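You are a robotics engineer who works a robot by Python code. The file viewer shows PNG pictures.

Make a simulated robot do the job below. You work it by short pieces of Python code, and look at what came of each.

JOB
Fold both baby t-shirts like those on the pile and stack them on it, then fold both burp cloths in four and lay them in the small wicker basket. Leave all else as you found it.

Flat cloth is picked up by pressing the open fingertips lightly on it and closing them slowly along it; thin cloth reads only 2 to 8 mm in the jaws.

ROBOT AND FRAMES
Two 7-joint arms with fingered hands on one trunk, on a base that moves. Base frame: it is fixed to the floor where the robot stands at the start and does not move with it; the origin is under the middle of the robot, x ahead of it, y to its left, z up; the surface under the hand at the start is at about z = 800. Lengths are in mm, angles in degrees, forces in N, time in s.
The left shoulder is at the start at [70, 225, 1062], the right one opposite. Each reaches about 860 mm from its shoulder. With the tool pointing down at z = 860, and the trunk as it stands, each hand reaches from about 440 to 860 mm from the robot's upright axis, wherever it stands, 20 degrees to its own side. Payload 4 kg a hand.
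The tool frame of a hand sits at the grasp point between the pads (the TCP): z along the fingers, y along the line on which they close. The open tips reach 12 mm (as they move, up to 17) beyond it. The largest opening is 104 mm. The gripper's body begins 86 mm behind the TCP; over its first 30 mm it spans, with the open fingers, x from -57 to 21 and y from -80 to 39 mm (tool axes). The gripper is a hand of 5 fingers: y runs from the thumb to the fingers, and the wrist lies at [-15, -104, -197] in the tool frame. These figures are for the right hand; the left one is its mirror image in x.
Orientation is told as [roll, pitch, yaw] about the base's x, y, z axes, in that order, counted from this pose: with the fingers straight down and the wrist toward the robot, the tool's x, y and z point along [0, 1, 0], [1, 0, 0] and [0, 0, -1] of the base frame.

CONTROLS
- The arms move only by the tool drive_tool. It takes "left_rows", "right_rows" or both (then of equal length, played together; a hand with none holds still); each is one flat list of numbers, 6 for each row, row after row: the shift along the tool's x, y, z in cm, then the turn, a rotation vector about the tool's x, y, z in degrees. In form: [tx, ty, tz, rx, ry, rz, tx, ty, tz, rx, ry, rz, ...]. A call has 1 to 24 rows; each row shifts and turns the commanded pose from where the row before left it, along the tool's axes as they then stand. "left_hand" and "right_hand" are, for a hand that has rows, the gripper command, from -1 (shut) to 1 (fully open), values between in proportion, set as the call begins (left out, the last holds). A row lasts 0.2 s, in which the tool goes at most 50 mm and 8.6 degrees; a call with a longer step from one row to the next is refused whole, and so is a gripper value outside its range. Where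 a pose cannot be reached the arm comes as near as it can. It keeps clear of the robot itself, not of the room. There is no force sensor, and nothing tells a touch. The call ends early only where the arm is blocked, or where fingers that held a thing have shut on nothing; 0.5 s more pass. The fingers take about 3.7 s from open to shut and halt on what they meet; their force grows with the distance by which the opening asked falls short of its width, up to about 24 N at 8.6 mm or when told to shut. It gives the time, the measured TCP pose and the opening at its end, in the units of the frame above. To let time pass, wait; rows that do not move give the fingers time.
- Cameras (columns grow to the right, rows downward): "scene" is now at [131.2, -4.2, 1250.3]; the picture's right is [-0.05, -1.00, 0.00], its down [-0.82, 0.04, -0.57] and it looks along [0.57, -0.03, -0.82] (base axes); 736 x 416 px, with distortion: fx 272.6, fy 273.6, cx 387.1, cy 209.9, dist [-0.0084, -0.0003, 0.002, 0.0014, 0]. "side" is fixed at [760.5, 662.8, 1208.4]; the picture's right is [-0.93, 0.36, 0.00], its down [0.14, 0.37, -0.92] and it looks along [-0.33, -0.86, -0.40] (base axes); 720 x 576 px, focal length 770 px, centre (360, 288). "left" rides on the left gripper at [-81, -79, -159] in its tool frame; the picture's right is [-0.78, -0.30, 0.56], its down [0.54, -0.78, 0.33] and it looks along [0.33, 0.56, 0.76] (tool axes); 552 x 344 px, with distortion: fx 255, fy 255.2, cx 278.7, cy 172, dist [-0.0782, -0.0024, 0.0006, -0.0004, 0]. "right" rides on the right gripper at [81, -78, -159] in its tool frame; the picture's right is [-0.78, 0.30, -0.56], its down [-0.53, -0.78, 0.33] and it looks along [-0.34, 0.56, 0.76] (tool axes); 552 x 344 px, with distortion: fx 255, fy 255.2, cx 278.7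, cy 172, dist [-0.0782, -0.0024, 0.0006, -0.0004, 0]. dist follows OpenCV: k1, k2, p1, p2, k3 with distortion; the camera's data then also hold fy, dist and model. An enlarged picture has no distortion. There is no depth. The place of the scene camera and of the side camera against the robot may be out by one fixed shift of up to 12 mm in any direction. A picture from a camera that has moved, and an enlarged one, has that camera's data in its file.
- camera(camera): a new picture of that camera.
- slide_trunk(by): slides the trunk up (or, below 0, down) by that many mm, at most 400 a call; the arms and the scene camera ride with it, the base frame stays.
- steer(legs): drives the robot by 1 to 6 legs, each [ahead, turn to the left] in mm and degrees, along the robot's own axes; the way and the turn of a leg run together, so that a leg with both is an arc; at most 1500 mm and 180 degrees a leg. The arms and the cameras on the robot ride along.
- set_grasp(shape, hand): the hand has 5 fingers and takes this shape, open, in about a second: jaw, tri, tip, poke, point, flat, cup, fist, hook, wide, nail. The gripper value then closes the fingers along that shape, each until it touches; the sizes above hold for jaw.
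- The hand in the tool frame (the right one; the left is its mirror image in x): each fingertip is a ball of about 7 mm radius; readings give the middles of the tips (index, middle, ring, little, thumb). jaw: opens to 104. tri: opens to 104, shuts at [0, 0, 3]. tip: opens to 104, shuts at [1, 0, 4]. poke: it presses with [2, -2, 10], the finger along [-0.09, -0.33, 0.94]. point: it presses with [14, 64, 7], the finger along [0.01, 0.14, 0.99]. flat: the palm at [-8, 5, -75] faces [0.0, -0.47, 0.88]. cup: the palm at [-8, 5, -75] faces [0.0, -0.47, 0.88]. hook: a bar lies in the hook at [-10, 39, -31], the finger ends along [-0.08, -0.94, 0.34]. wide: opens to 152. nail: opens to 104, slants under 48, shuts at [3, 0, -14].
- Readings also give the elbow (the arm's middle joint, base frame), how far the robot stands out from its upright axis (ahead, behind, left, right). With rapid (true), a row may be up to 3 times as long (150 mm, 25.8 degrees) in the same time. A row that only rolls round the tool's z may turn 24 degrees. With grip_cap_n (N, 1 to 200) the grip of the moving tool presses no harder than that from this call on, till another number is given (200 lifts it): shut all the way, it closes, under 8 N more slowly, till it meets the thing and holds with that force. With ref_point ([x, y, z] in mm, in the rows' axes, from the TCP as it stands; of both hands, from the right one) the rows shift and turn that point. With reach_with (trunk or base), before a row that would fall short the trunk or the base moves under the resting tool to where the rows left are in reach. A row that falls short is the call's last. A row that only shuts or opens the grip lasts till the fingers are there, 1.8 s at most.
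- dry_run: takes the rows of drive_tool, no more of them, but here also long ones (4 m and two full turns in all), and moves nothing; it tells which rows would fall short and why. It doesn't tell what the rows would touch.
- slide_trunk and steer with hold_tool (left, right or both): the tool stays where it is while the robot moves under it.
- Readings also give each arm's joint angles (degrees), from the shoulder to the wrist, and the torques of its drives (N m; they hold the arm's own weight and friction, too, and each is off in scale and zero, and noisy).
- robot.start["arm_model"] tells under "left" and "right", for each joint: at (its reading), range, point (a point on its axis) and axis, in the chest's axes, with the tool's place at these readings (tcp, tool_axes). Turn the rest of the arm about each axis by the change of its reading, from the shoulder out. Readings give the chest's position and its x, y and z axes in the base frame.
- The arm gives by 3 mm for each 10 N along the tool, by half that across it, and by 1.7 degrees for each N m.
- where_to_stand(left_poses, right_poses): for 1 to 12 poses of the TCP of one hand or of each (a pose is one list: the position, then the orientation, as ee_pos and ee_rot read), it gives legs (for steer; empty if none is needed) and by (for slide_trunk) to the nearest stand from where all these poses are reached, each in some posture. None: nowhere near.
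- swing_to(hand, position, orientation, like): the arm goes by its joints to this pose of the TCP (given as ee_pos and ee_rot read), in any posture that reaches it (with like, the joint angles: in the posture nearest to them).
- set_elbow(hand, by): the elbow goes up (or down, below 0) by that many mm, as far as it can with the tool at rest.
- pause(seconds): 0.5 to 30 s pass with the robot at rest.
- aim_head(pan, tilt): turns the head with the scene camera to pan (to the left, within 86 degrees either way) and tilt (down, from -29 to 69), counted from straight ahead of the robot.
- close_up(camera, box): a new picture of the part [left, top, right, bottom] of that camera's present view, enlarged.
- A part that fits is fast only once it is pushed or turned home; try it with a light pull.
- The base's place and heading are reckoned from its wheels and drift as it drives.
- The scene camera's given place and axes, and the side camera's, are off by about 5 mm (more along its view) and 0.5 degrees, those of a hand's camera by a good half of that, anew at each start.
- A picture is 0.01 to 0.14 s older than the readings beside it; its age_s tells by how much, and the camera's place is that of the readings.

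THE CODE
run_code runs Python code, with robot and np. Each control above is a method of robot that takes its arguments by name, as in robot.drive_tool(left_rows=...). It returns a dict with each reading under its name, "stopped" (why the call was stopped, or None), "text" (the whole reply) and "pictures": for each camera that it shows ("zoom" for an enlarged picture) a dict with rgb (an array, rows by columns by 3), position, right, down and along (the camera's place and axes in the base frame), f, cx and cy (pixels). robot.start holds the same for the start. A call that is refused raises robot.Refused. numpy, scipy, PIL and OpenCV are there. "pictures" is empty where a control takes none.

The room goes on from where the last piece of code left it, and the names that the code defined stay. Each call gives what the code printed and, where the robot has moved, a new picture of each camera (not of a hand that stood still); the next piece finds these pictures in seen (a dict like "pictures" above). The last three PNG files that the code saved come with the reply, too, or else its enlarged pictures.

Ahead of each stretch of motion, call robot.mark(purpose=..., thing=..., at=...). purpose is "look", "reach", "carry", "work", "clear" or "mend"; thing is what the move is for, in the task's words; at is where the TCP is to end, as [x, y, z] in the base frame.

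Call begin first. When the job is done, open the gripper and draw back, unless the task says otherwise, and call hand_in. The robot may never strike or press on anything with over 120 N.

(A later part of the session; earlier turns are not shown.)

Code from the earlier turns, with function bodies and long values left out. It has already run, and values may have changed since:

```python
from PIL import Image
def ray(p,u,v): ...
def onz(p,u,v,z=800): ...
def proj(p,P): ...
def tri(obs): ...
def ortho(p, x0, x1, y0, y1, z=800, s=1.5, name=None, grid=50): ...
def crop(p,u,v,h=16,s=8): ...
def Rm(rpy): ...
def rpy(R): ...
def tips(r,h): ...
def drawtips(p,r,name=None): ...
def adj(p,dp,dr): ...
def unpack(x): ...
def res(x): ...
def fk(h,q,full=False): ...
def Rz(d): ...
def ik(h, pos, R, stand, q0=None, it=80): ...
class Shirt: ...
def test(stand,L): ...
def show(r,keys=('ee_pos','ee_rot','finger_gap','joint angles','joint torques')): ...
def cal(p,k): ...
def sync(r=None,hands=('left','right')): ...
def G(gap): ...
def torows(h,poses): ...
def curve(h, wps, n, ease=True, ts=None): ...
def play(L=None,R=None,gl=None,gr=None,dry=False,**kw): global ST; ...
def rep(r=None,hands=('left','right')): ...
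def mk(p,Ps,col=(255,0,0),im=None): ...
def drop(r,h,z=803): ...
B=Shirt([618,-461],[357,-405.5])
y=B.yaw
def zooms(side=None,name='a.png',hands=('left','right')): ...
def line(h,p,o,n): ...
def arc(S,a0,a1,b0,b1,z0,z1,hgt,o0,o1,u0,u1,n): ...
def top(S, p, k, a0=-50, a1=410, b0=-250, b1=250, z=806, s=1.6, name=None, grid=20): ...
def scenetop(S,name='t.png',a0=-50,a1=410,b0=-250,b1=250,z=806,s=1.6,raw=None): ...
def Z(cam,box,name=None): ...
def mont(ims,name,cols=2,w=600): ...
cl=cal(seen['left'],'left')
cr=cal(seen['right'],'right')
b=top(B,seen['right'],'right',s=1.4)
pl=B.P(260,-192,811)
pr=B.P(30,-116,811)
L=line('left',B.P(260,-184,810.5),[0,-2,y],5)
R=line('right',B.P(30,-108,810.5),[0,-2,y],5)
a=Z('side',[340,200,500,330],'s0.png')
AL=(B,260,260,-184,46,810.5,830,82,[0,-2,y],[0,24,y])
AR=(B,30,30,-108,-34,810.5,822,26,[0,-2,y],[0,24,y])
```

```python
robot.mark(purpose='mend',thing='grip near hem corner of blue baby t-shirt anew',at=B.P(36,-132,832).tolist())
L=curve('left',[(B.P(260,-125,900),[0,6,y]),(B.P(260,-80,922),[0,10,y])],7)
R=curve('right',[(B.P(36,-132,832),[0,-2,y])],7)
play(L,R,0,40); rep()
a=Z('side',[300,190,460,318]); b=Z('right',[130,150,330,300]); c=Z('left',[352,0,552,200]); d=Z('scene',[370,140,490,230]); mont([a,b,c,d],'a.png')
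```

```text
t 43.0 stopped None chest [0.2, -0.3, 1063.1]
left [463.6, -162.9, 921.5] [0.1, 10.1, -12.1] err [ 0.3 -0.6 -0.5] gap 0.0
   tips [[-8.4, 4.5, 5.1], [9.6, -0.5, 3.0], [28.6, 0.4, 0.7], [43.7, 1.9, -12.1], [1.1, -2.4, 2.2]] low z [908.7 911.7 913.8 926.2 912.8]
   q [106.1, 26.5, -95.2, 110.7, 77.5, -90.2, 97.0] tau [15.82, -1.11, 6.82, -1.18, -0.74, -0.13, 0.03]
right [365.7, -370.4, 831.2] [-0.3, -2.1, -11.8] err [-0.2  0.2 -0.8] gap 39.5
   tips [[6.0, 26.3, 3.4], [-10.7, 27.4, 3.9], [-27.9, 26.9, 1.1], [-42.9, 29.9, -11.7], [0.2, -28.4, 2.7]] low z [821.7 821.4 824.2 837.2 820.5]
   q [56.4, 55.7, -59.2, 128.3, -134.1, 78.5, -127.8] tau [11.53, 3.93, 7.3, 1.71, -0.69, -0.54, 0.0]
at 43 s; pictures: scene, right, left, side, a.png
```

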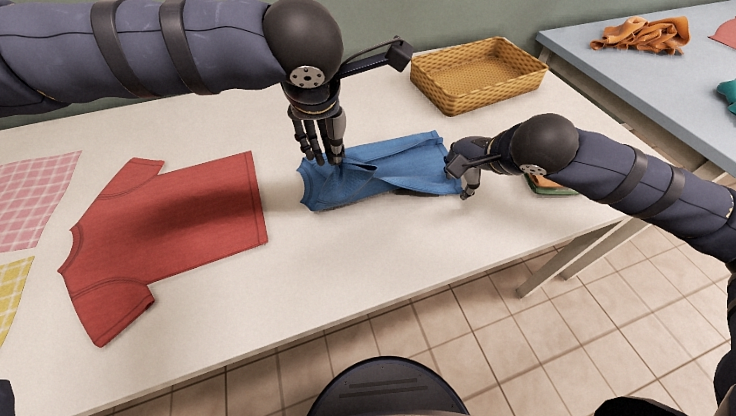

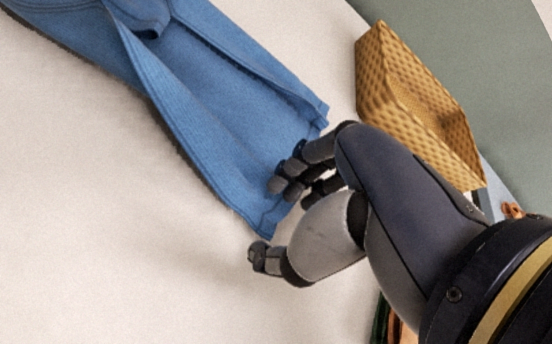

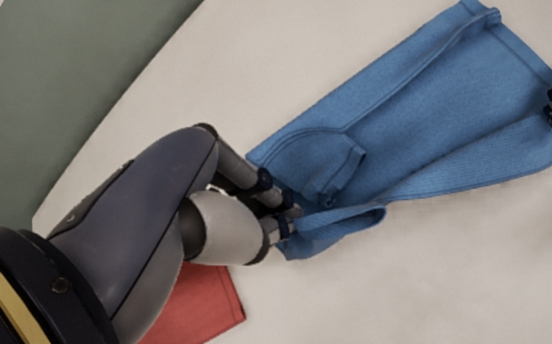

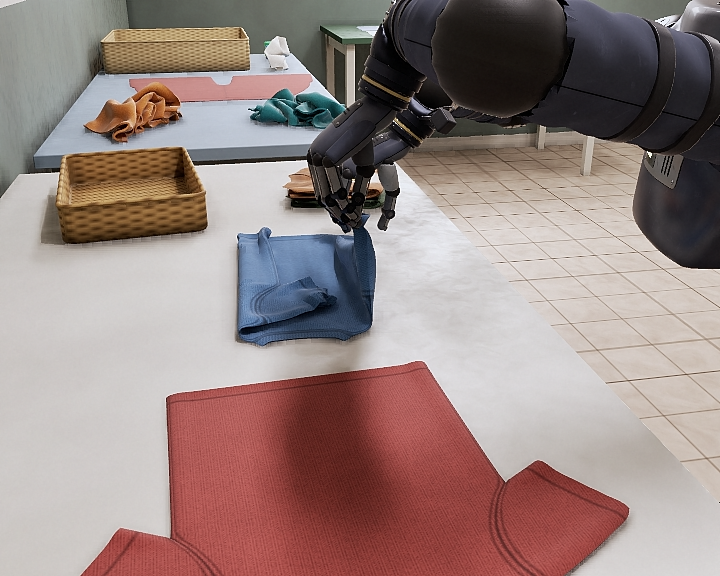

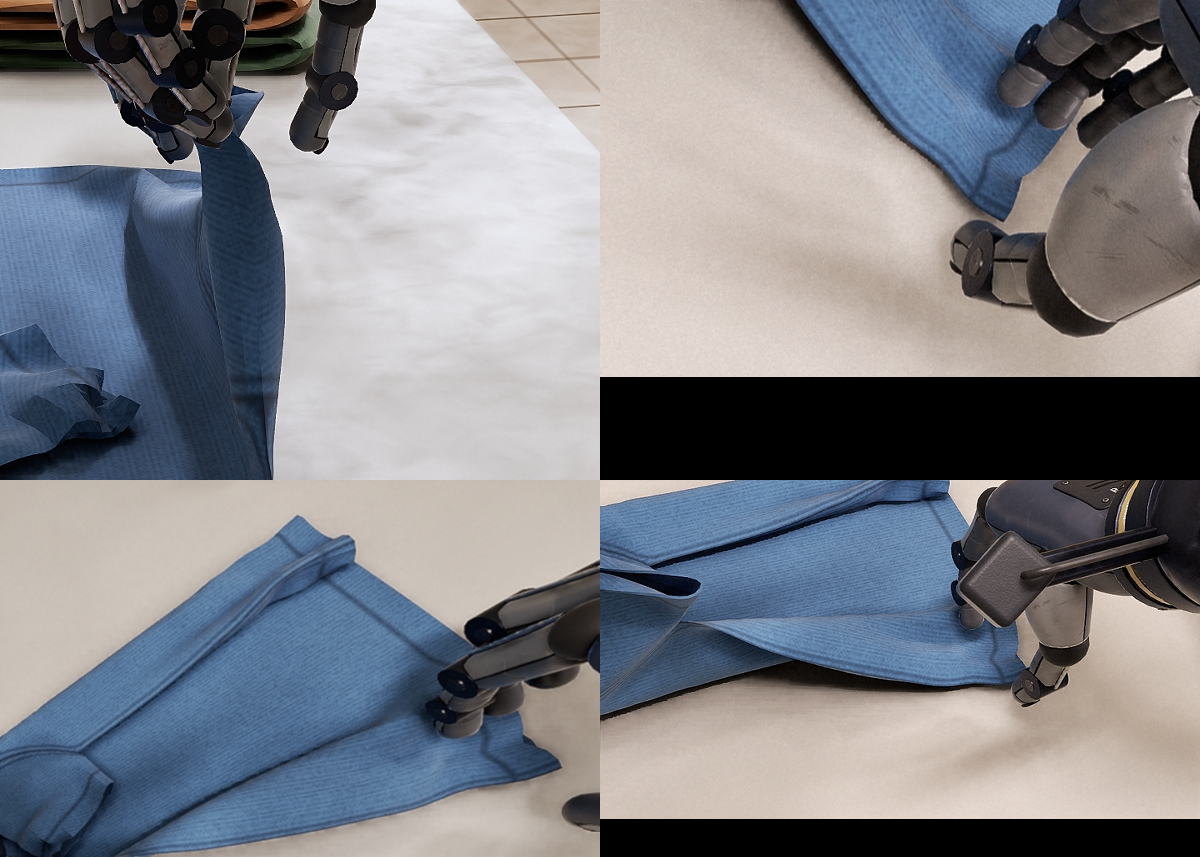

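```python
def polyd(uv,poly):
    poly=np.array(poly,float);best=1e9
    for p,q in zip(poly[:-1],poly[1:]):
        t=np.clip((uv-p)@(q-p)/((q-p)@(q-p)),0,1);best=min(best,np.linalg.norm(uv-p-t*(q-p)))
    return best
def curve3(pa,ptsA,pb,polyB,zs=np.arange(798,900,.5)):
    out=[]
    for u,v in ptsA:
        ds=[polyd(proj(pb,onz(pa,u,v,z))[0],polyB) for z in zs]; z=zs[int(np.argmin(ds))]; out.append((onz(pa,u,v,z),min(ds)))
    return out
sd=d['rgb'].shape[1]/600; sc=c['rgb'].shape[1]/600; sb=b['rgb'].shape[1]/600
pd_=np.array([(90,142),(160,168),(220,188),(280,200),(340,205),(400,206),(420,201)])*sd
pc=np.array([(100,385),(160,375),(250,358),(350,339),(420,326),(470,308),(520,300),(560,287)])*sc
pb=np.array([(195,0),(235,55),(270,100),(290,128),(335,155),(365,190),(405,220)])*sb
for P,e in curve3(cal(d,'scene'),pd_,cal(c,'left'),pc): print('L',B.ab(P).round(0),P[2],round(e,1))
for P,e in curve3(cal(d,'scene'),pd_,cal(b,'right'),pb): print('R',B.ab(P).round(0),P[2],round(e,1))
P,e=tri([(cal(b,'right'),405*sb,220*sb),(cal(c,'left'),560*sc,287*sc)]);print(B.ab(P),P[2],e)
```

```text
L [199. -96.] 867.5 0.1
L [ 165. -106.] 845.5 0.1
L [ 134. -114.] 827.0 0.2
L [ 102. -123.] 815.0 0.1
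L [  70. -133.] 810.5 0.2
L [  36. -139.] 804.0 0.1
L [  26. -142.] 808.5 0.0
R [184. -36.] 798.0 231.6
R [151. -67.] 798.0 126.6
R [124. -92.] 798.0 35.5
R [  99. -118.] 809.0 0.1
R [  70. -132.] 810.0 0.0
R [  32. -135.] 798.0 6.1
R [  20. -135.] 798.0 3.0
[  22.57819283 -143.17933887] 817.1384351165427 [0.5, 0.5]
at 43 s; pictures: none, as the robot has not moved
```

```python
def via(h,tool_pt,P,o): return (np.array(P)-Rm(o)@np.array(tool_pt,float),o)
th=[0,-39,2.7]; o=[0,-12,y]
R=curve('right',[via('right',th,B.P(85,-160,832),[0,-9,y]),via('right',th,B.P(118,-140,813),o),via('right',th,B.P(116,-113,811),o)],10,ts=[0,.4,.72,1])
print(play(None,R,dry=True))
play(None,R,None,64); rep(hands=['right'])
b0=Z('right',[100,130,330,320]); d0=Z('scene',[350,140,490,230])
R=curve('right',[via('right',th,B.P(85,-112,811),o),via('right',th,B.P(50,-114,811),o)],7)
play(None,R); rep(hands=['right'])
b=Z('right',[130,150,330,310]); c=Z('left',[352,0,552,200]); d=Z('scene',[370,140,490,230]);a=Z('side',[300,190,460,318]); mont([b0,d0,b,c,d,a],'a.png')
```

```text
every row is in reach
right fingertips at the last pose, as now bent (base frame): [[465.0, -304.0, 823.0], [462.0, -320.0, 823.0], [458.0, -337.0, 826.0], [455.0, -351.0, 839.0], [411.0, -298.0, 813.0]]
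t 45.4 stopped None chest [0.2, -0.2, 1063.1]
right [436.9, -303.8, 821.1] [-0.3, -11.9, -11.8] err [-1.   0.3 -0.6] gap 63.8
   tips [[5.7, 37.6, 4.1], [-11.4, 38.4, 3.9], [-27.9, 38.5, -0.1], [-42.8, 40.6, -12.2], [-0.2, -40.1, 2.8]] low z [817.8 818.3 822.3 834.6 803.1]
   q [56.2, 39.9, -65.7, 123.5, -153.7, 79.8, -119.8] tau [14.07, 1.46, 7.52, 1.88, -0.86, -0.55, -0.13]
t 47.4 stopped None chest [0.2, -0.1, 1063.3]
right [422.7, -368.0, 821.4] [-0.3, -12.0, -11.8] err [-0.5  0.4 -0.3] gap 63.8
   tips [[5.7, 37.6, 4.1], [-11.4, 38.4, 3.9], [-27.9, 38.5, -0.1], [-42.8, 40.6, -12.2], [-0.2, -40.1, 2.8]] low z [818.2 818.6 822.6 835.  803.3]
   q [54.2, 50.5, -61.7, 122.9, -148.0, 70.6, -125.4] tau [12.3, 3.44, 7.22, 2.47, -0.9, -0.53, 0.01]
at 47 s; pictures: scene, right, side, a.png
```

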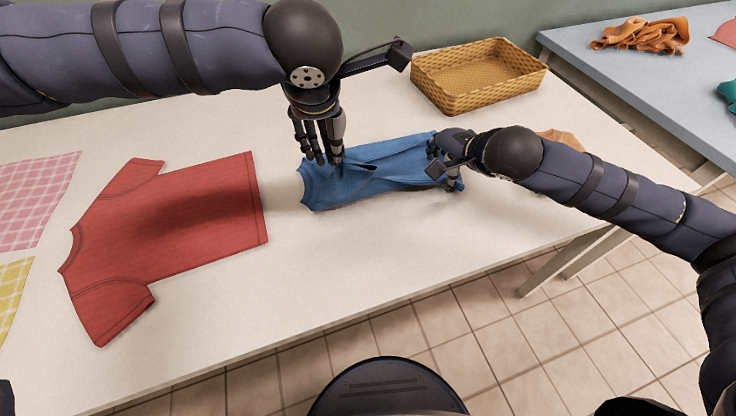

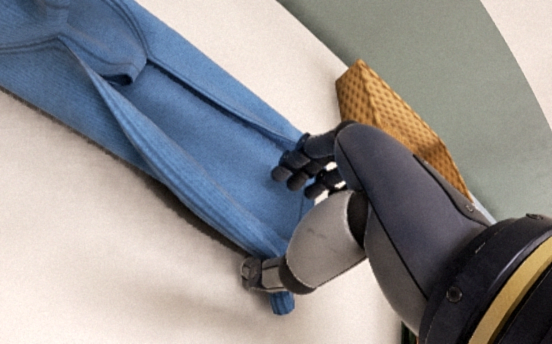

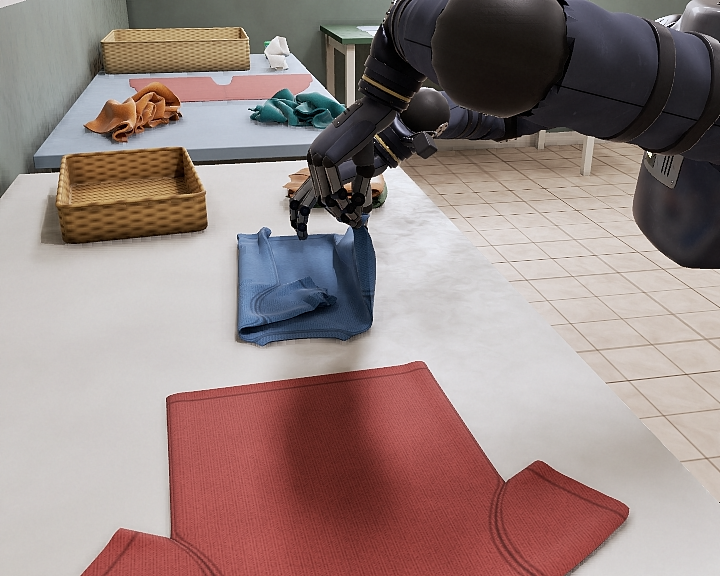

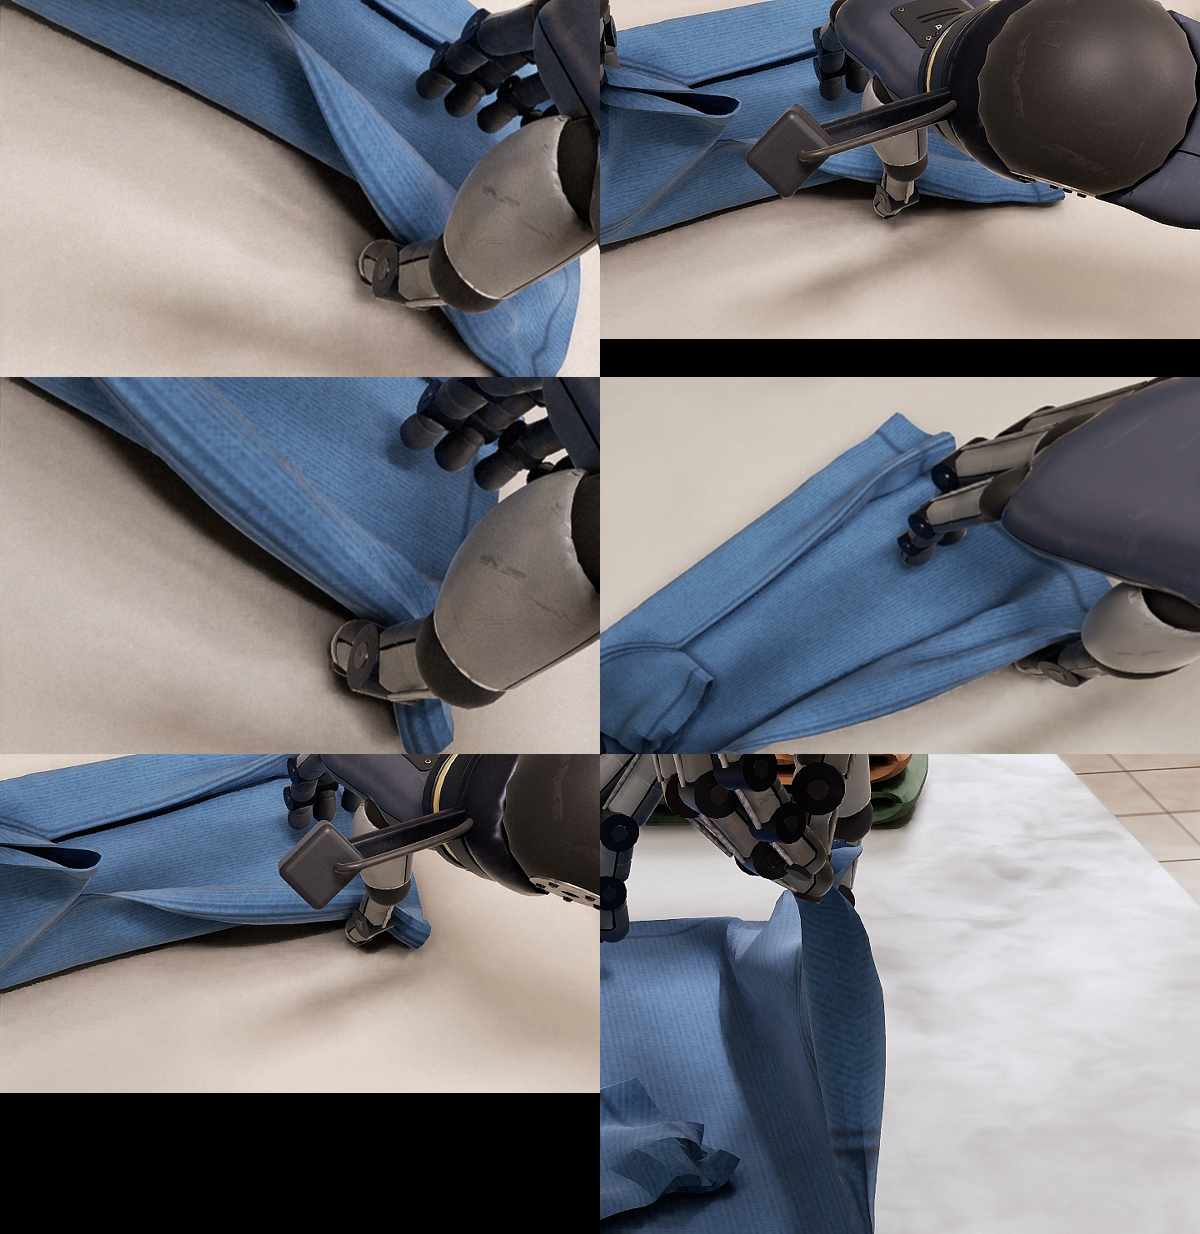

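```python
R=line('right',B.P(48,-101,815.5),[0,-8,y],12)
play(None,R+R[-1:]*3,None,0); rep(hands=['right'])
b0=Z('right',[130,150,330,310])
robot.mark(purpose='work',thing='fold near side of blue baby t-shirt in',at=B.P(260,42,830).tolist())
L=curve('left',[(B.P(260,-45,915),[0,13,y])],4); R=curve('right',[(B.P(42,-88,838),[0,2,y])],4)
play(L,R); rep()
b=Z('right',[130,150,330,310]); c=Z('left',[352,0,552,200]); a=Z('side',[260,190,420,318]); mont([b0,b,c,a],'a.png')
```

```text
t 50.5 stopped None chest [0.1, -0.2, 1063.3]
right [398.5, -365.3, 815.8] [0.2, -8.2, -11.9] err [-0.2 -0.   0.3] gap 0.0
   tips [[7.2, 2.1, 3.8], [-9.4, 3.4, 4.4], [-27.5, -1.1, 1.3], [-42.2, 0.7, -12.1], [0.7, -12.3, 4.1]] low z [805.4 804.9 807.3 820.7 803. ]
   q [53.9, 52.7, -61.6, 125.5, -144.2, 72.7, -125.3] tau [12.28, 3.61, 6.84, 1.88, -0.75, -0.48, -0.04]
t 51.9 stopped None chest [0.2, -0.1, 1063.3]
left [497.5, -169.7, 914.6] [0.1, 12.7, -12.1] err [-0.1 -0.1 -0.4] gap 0.0
   tips [[-8.4, 4.5, 5.1], [9.6, -0.5, 3.0], [28.6, 0.4, 0.7], [43.7, 1.9, -12.1], [1.1, -2.4, 2.2]] low z [901.6 904.8 906.9 919.1 906. ]
   q [103.9, 26.6, -95.2, 102.9, 78.0, -88.1, 89.5] tau [16.93, -0.8, 6.96, -0.86, -0.71, 0.01, 0.02]
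right [409.3, -373.4, 837.6] [-0.2, 2.0, -12.0] err [-0.9  0.5 -0.4] gap 0.0
   tips [[7.2, 2.1, 3.8], [-9.4, 3.4, 4.4], [-27.5, -1.1, 1.3], [-42.2, 0.7, -12.1], [0.7, -12.3, 4.1]] low z [826.7 826.1 829.4 842.8 826.9]
   q [62.2, 47.8, -60.7, 116.9, -129.4, 81.6, -132.3] tau [13.61, 2.21, 7.46, 1.34, -0.74, -0.55, -0.03]
at 52 s; pictures: scene, right, left, side, a.png
```

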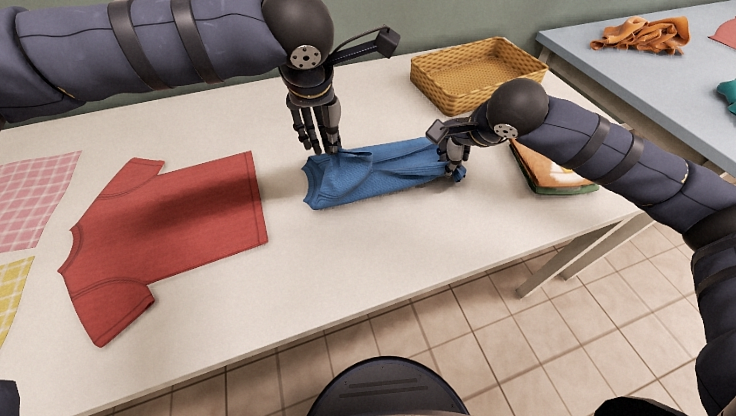

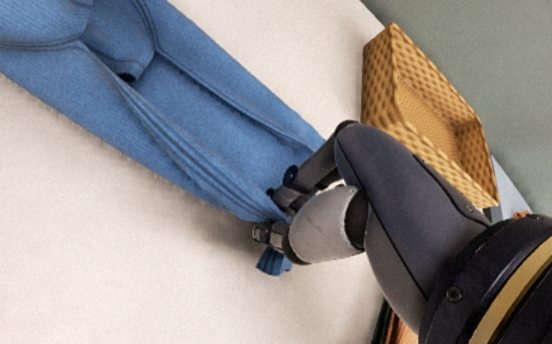

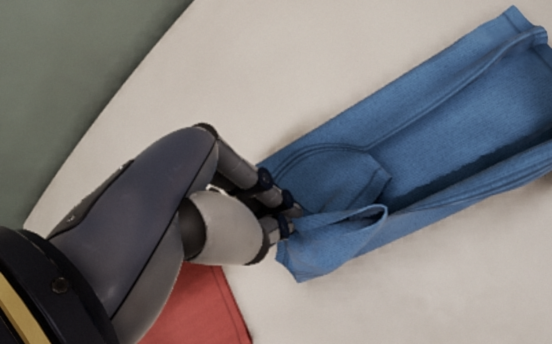

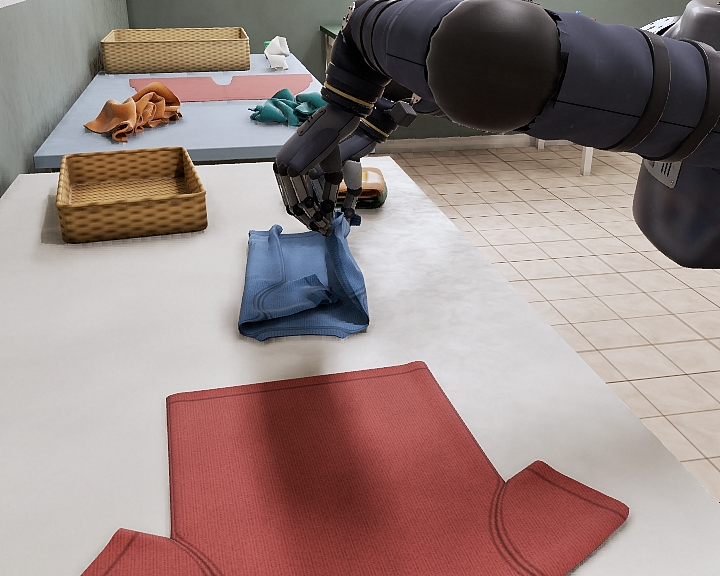

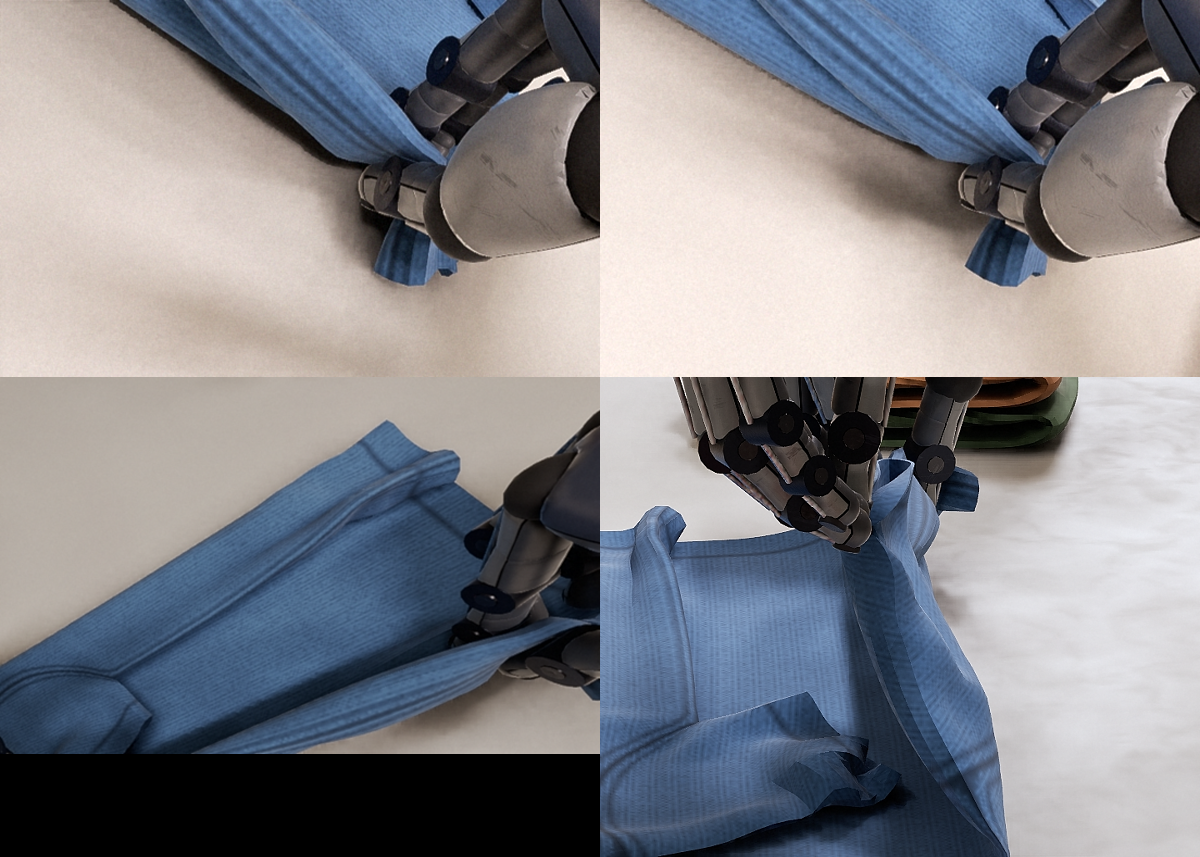

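```python
scenetop(B,b0=-180,b1=140,s=2,raw='r.png');
a=top(B,seen['left'],'left',b0=-180,b1=140,s=1.5);b=top(B,seen['right'],'right',b0=-180,b1=140,s=1.5);Image.fromarray(np.hstack([a,b])).save('a.png')
```

```text
at 52 s; pictures: t.png, r.png, a.png
```

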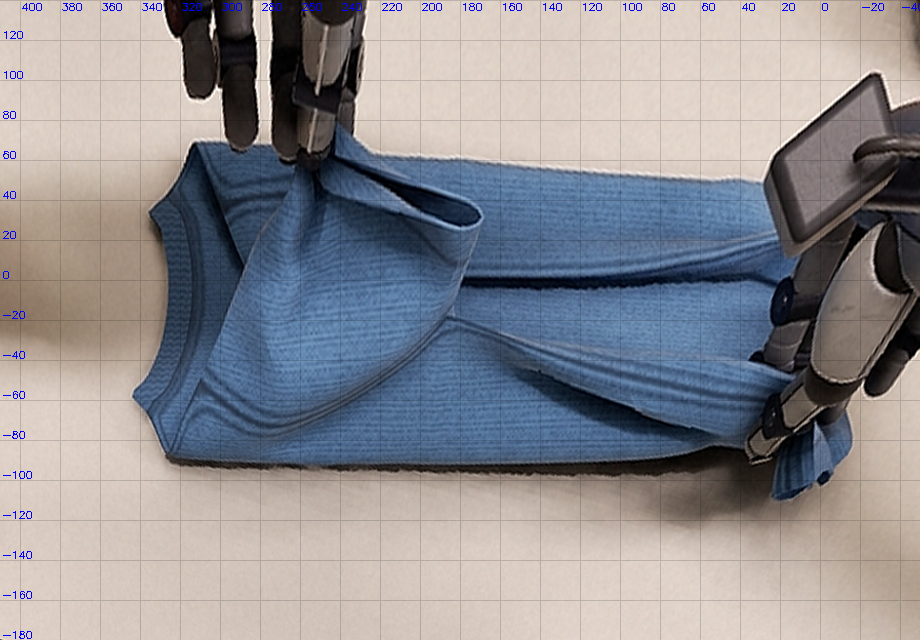

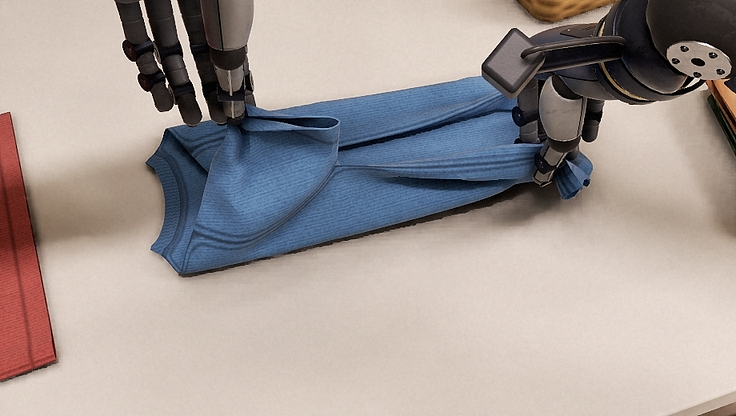

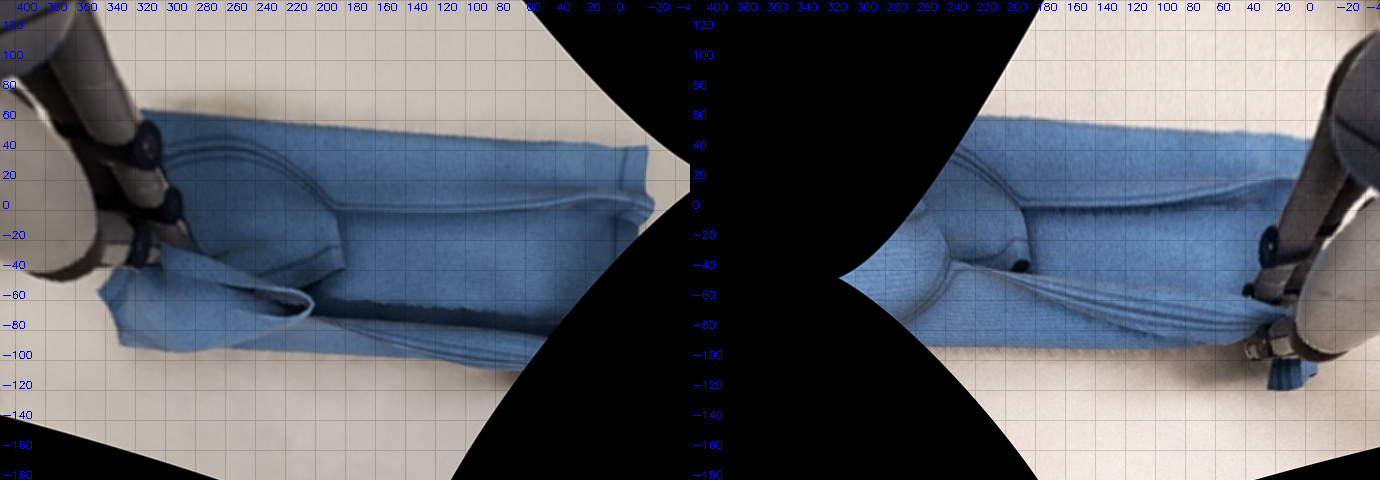

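```python
robot.mark(purpose='work',thing='fold near side of blue baby t-shirt in',at=B.P(252,30,832).tolist())
L=curve('left',[(B.P(256,0,885),[0,18,y]),(B.P(252,30,832),[0,23,y])],8); R=curve('right',[(B.P(40,-80,832),[0,12,y]),(B.P(38,-78,820),[0,20,y])],8)
print(play(L,R,dry=True))
play(L,R); rep()
scenetop(B,b0=-180,b1=140,s=2);
b=Z('right',[130,130,330,310]); c=Z('left',[200,100,420,300]); a=Z('side',[220,200,400,350]); mont([b,c,a],'a.png')
```

```text
every row is in reach
left fingertips at the last pose, as now bent (base frame): [[569.0, -201.0, 826.0], [569.0, -183.0, 829.0], [574.0, -166.0, 831.0], [584.0, -152.0, 842.0], [566.0, -192.0, 831.0]]
right fingertips at the last pose, as now bent (base frame): [[421.0, -373.0, 815.0], [418.0, -389.0, 814.0], [412.0, -407.0, 819.0], [415.0, -422.0, 831.0], [407.0, -376.0, 820.0]]
t 54.1 stopped None chest [0.3, 0.0, 1061.9]
left [569.1, -193.3, 831.8] [0.0, 22.8, -11.8] err [-0.2 -0.3 -0.2] gap 0.0
   tips [[-8.4, 4.5, 5.1], [9.6, -0.5, 3.0], [28.6, 0.4, 0.7], [43.7, 1.9, -12.1], [-0.2, -0.9, 1.4]] low z [818.4 822.2 824.  835.2 823.9]
   q [93.6, 20.7, -97.2, 77.3, 81.1, -80.2, 71.3] tau [19.2, -0.49, 6.75, -0.03, -0.36, 0.1, 0.05]
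right [419.3, -379.7, 819.5] [-0.1, 20.1, -12.1] err [ 0.2  0.2 -0.5] gap 0.0
   tips [[7.2, 2.1, 3.8], [-9.4, 3.4, 4.4], [-27.5, -1.1, 1.3], [-42.2, 0.7, -12.1], [0.7, -12.3, 4.1]] low z [808.2 807.2 811.7 823.7 812.9]
   q [67.7, 38.9, -63.1, 98.9, -116.6, 91.5, -140.9] tau [16.4, 2.29, 7.52, 2.08, -0.43, -0.29, 0.03]
at 54 s; pictures: scene, right, left, side, t.png, a.png
```

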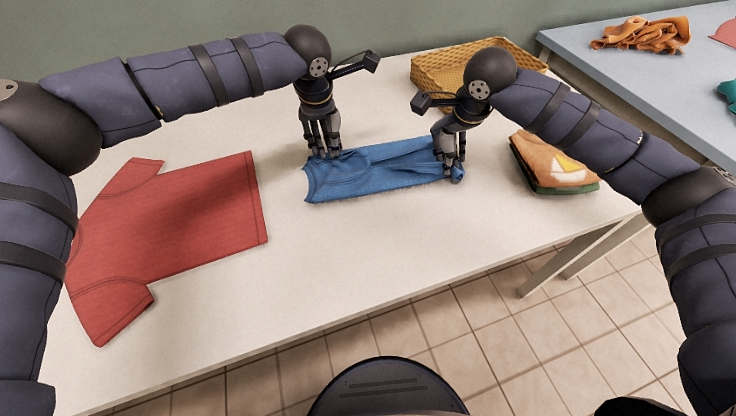

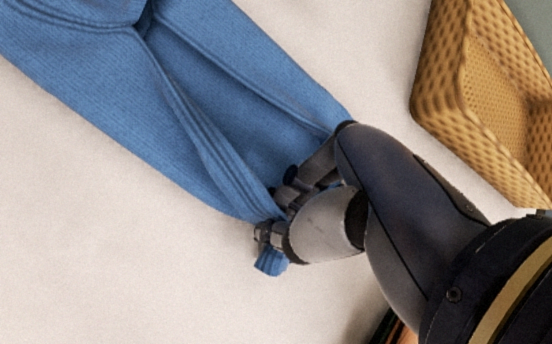

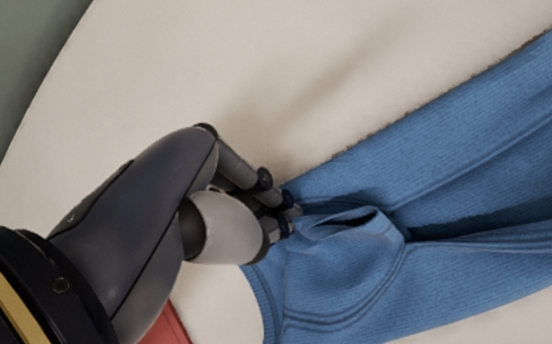

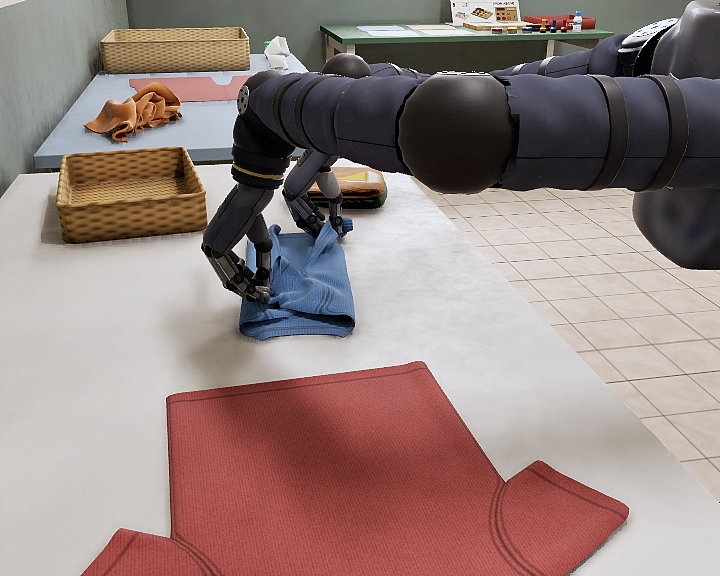

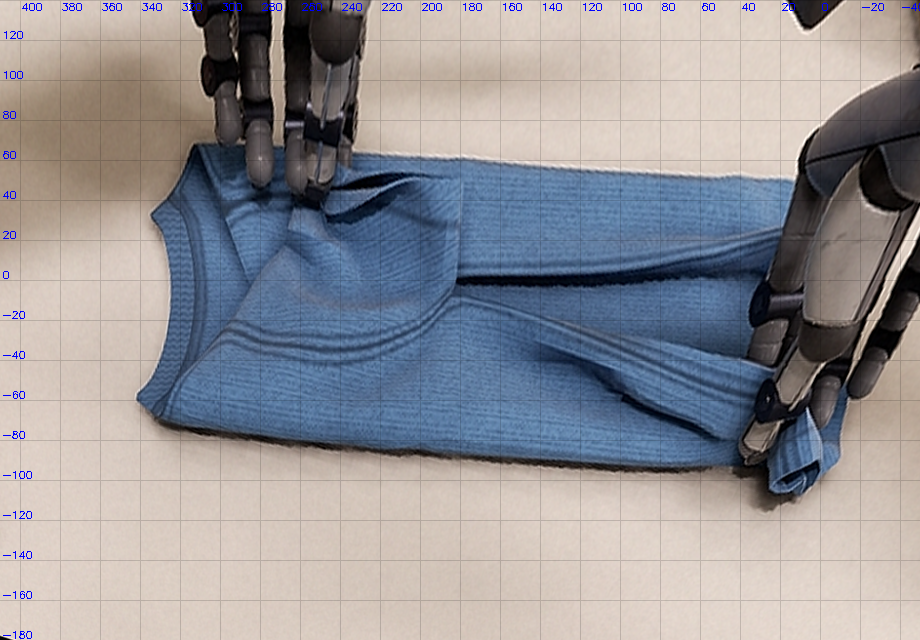

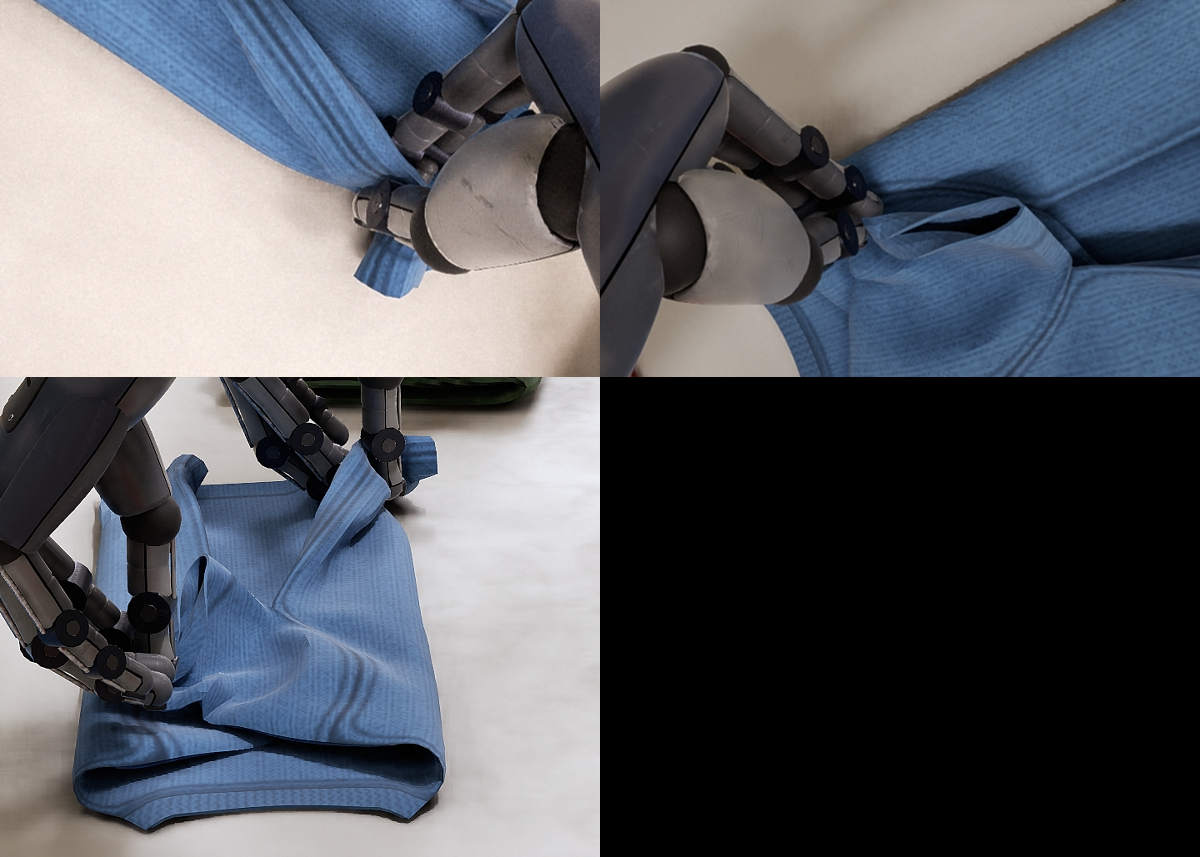

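```python
play(line('left',B.P(252,20,829),[0,20,y],2))
robot.mark(purpose='clear',thing='blue baby t-shirt',at=B.P(252,32,836).tolist())
L=line('left',B.P(252,33,836),[0,5,y],7); R=line('right',B.P(36,-63,821),[0,-8,y],7)
play(L,R,22,30); rep()
scenetop(B,b0=-180,b1=140,s=2);
b=Z('right',[130,130,330,310]); c=Z('left',[200,100,420,300]); a=Z('side',[220,200,400,350]); mont([b,c,a],'a.png')
```

```text
t 57.4 stopped None chest [0.3, -0.1, 1062.3]
left [571.7, -194.1, 835.5] [-0.2, 5.1, -12.0] err [-0.5 -0.5 -0.5] gap 21.7
   tips [[-6.2, 18.2, 3.4], [10.9, 17.6, 3.5], [28.4, 18.5, -0.2], [41.9, 20.3, -13.1], [-0.1, -19.0, 2.4]] low z [823.5 823.4 827.  839.6 827.8]
   q [96.4, 23.7, -102.3, 92.7, 63.1, -76.7, 88.0] tau [18.07, -0.57, 7.35, -0.93, -0.6, 0.06, 0.0]
right [433.3, -385.2, 820.7] [-0.2, -8.1, -12.1] err [-0.1 -0.3 -0.3] gap 23.2
   tips [[5.8, 19.7, 3.8], [-10.6, 21.0, 3.6], [-27.1, 16.4, -0.5], [-42.4, 19.0, -12.4], [0.3, -14.1, 1.9]] low z [812.7 813.1 816.6 828.8 809.8]
   q [57.5, 49.7, -62.0, 117.4, -141.3, 70.7, -129.6] tau [13.31, 3.18, 7.42, 1.97, -0.72, -0.59, -0.04]
at 58 s; pictures: scene, right, left, side, t.png, a.png
```

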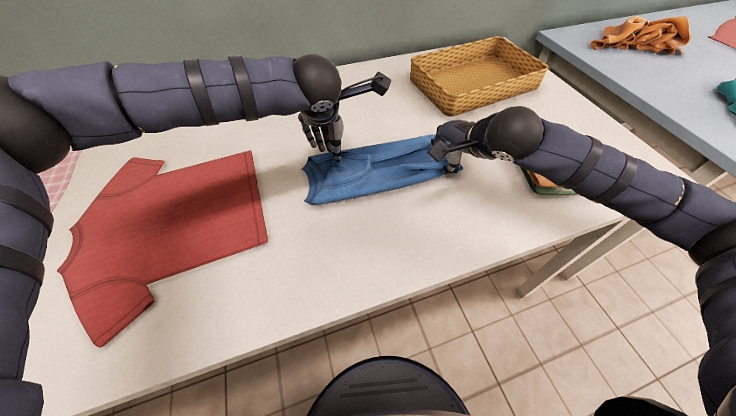

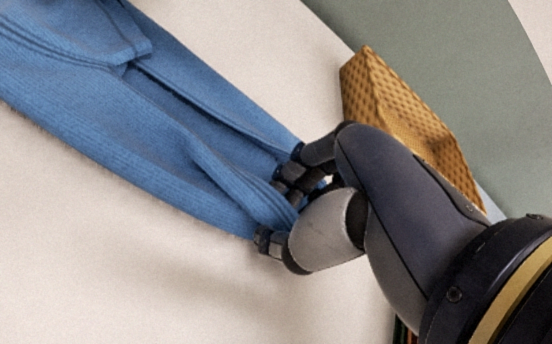

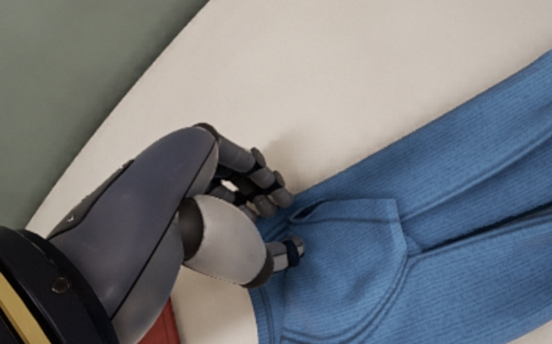

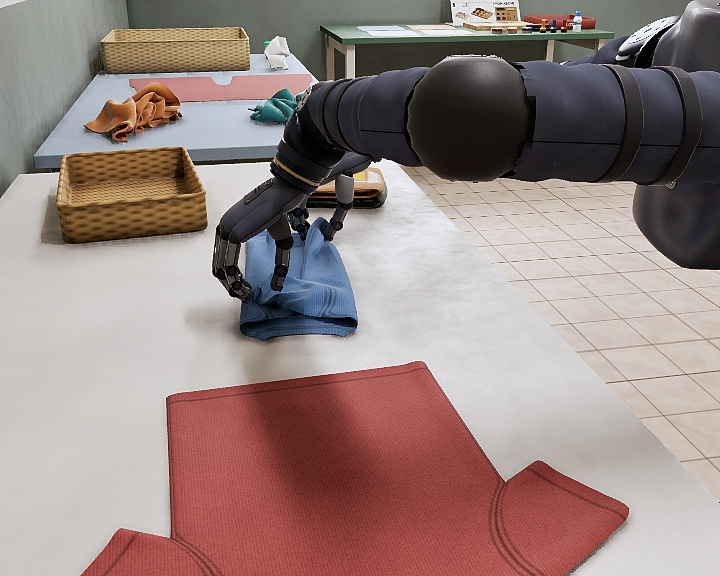

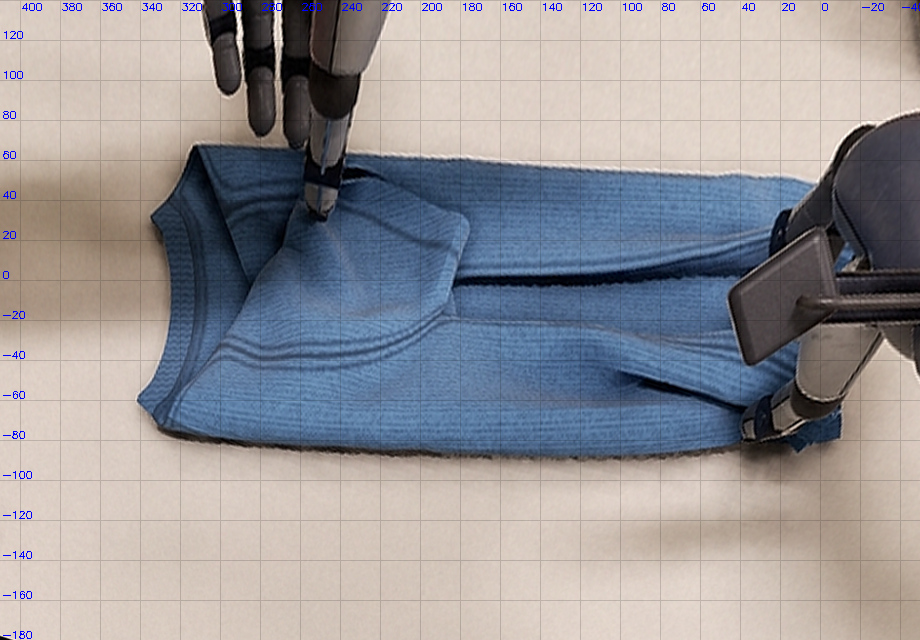

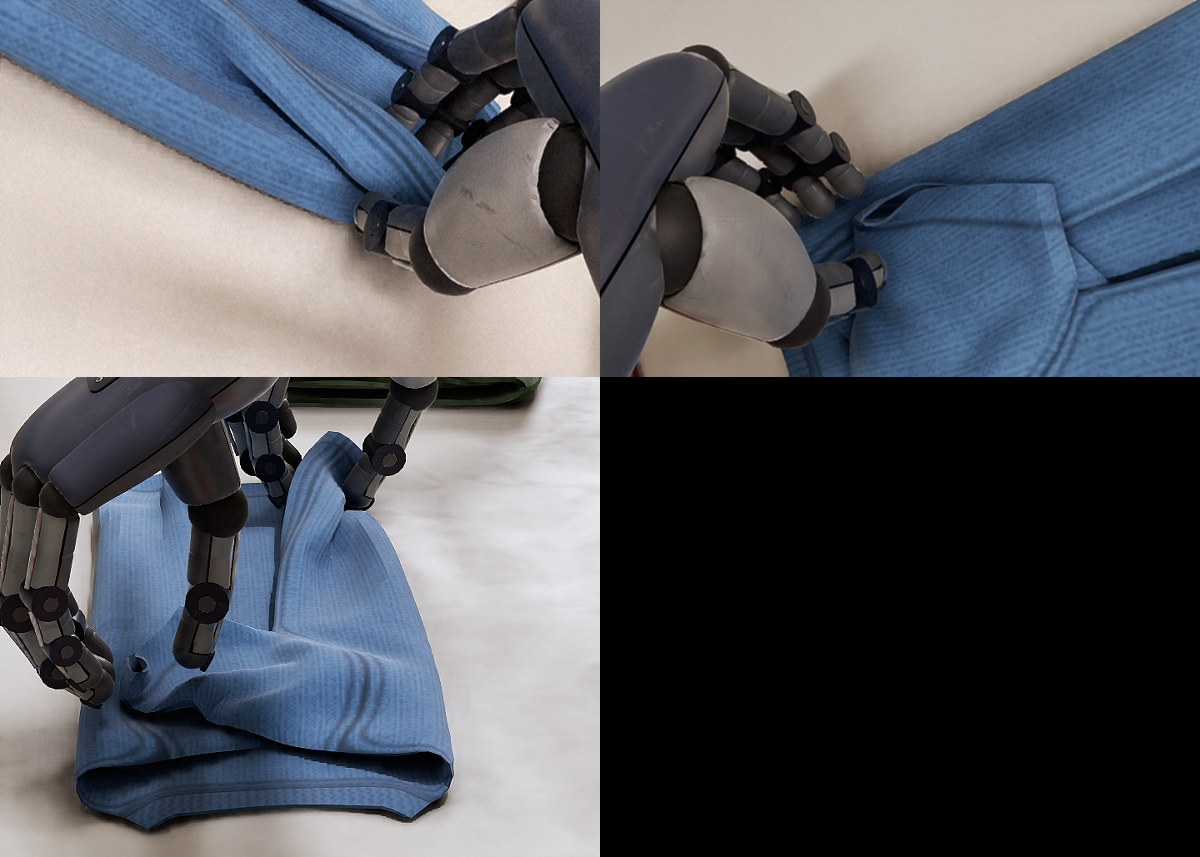

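```python
stand=(0,0,-25.2,1062)
test(stand,[('left',B.P(5,-28,811),[0,0,y-93]),('left',B.P(160,-22,930),[0,-12,y-93]),('left',B.P(300,-16,845),[0,-25,y-93]),('left',B.P(150,-22,811),[0,0,y-93]),('left',B.P(200,-22,1030),[0,0,y-93])])
th=[0,-22,2.7]
robot.mark(purpose='work',thing='smooth near side edge of blue baby t-shirt flat',at=B.P(24,-12,830).tolist())
R=curve('right',[via('right',th,B.P(28,-80,826),[0,-20,y]),via('right',th,B.P(24,-55,824),[0,-24,y]),via('right',th,B.P(24,-32,820),[0,-24,y])],12,ts=[0,.33,.66,1])
L=curve('left',[(B.P(258,38,875),[0,3,y-12]),(B.P(275,10,930),[0,0,y-50])],12)
print(play(L,R,dry=True))
play(L,R,46,30); rep()
scenetop(B,b0=-180,b1=140,s=2);
b=Z('right',[130,130,330,310]); a=Z('side',[220,200,400,350]); mont([b,a],'a.png')
```

```text
(0, 0, -25.2, 1062) l e0 m13(j2) ez997 | l e0 m45(j2) ez991 | l e0 m50(j4) ez921 | l e0 m40(j2) ez964 | l e0 m32(j6) ez1088
every row is in reach
left fingertips at the last pose, as now bent (base frame): [[557.0, -185.0, 926.0], [572.0, -177.0, 926.0], [587.0, -169.0, 930.0], [602.0, -165.0, 943.0], [545.0, -150.0, 927.0]]
right fingertips at the last pose, as now bent (base frame): [[500.0, -406.0, 836.0], [496.0, -422.0, 835.0], [487.0, -437.0, 837.0], [481.0, -451.0, 849.0], [467.0, -405.0, 822.0]]
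t 60.5 stopped None chest [0.2, -0.0, 1063.2]
left [554.3, -167.1, 930.2] [0.0, 0.1, -62.0] err [-0.2 -0.8  0.2] gap 44.8
   tips [[-6.3, 30.3, 4.3], [11.1, 29.9, 4.5], [28.6, 29.2, 0.5], [43.0, 32.6, -12.0], [0.5, -30.7, 2.6]] low z [918.8 918.6 922.6 935.1 920.7]
   q [101.7, 39.8, -94.1, 101.2, 82.4, -58.4, 29.0] tau [16.25, -1.44, 7.86, -1.18, -0.22, 0.66, -0.03]
right [479.3, -406.7, 831.1] [0.1, -23.8, -12.1] err [-0.5  0.4 -0.3] gap 31.2
   tips [[5.8, 22.5, 4.3], [-10.5, 22.4, 4.2], [-27.5, 23.0, -0.4], [-42.2, 23.6, -11.8], [-0.8, -23.2, 3.3]] low z [829.3 829.3 833.7 844.4 811.7]
   q [52.3, 49.7, -60.8, 114.2, -158.2, 56.2, -124.8] tau [13.7, 3.3, 7.84, 2.17, -0.72, -0.54, -0.07]
at 61 s; pictures: scene, right, left, side, t.png, a.png
```

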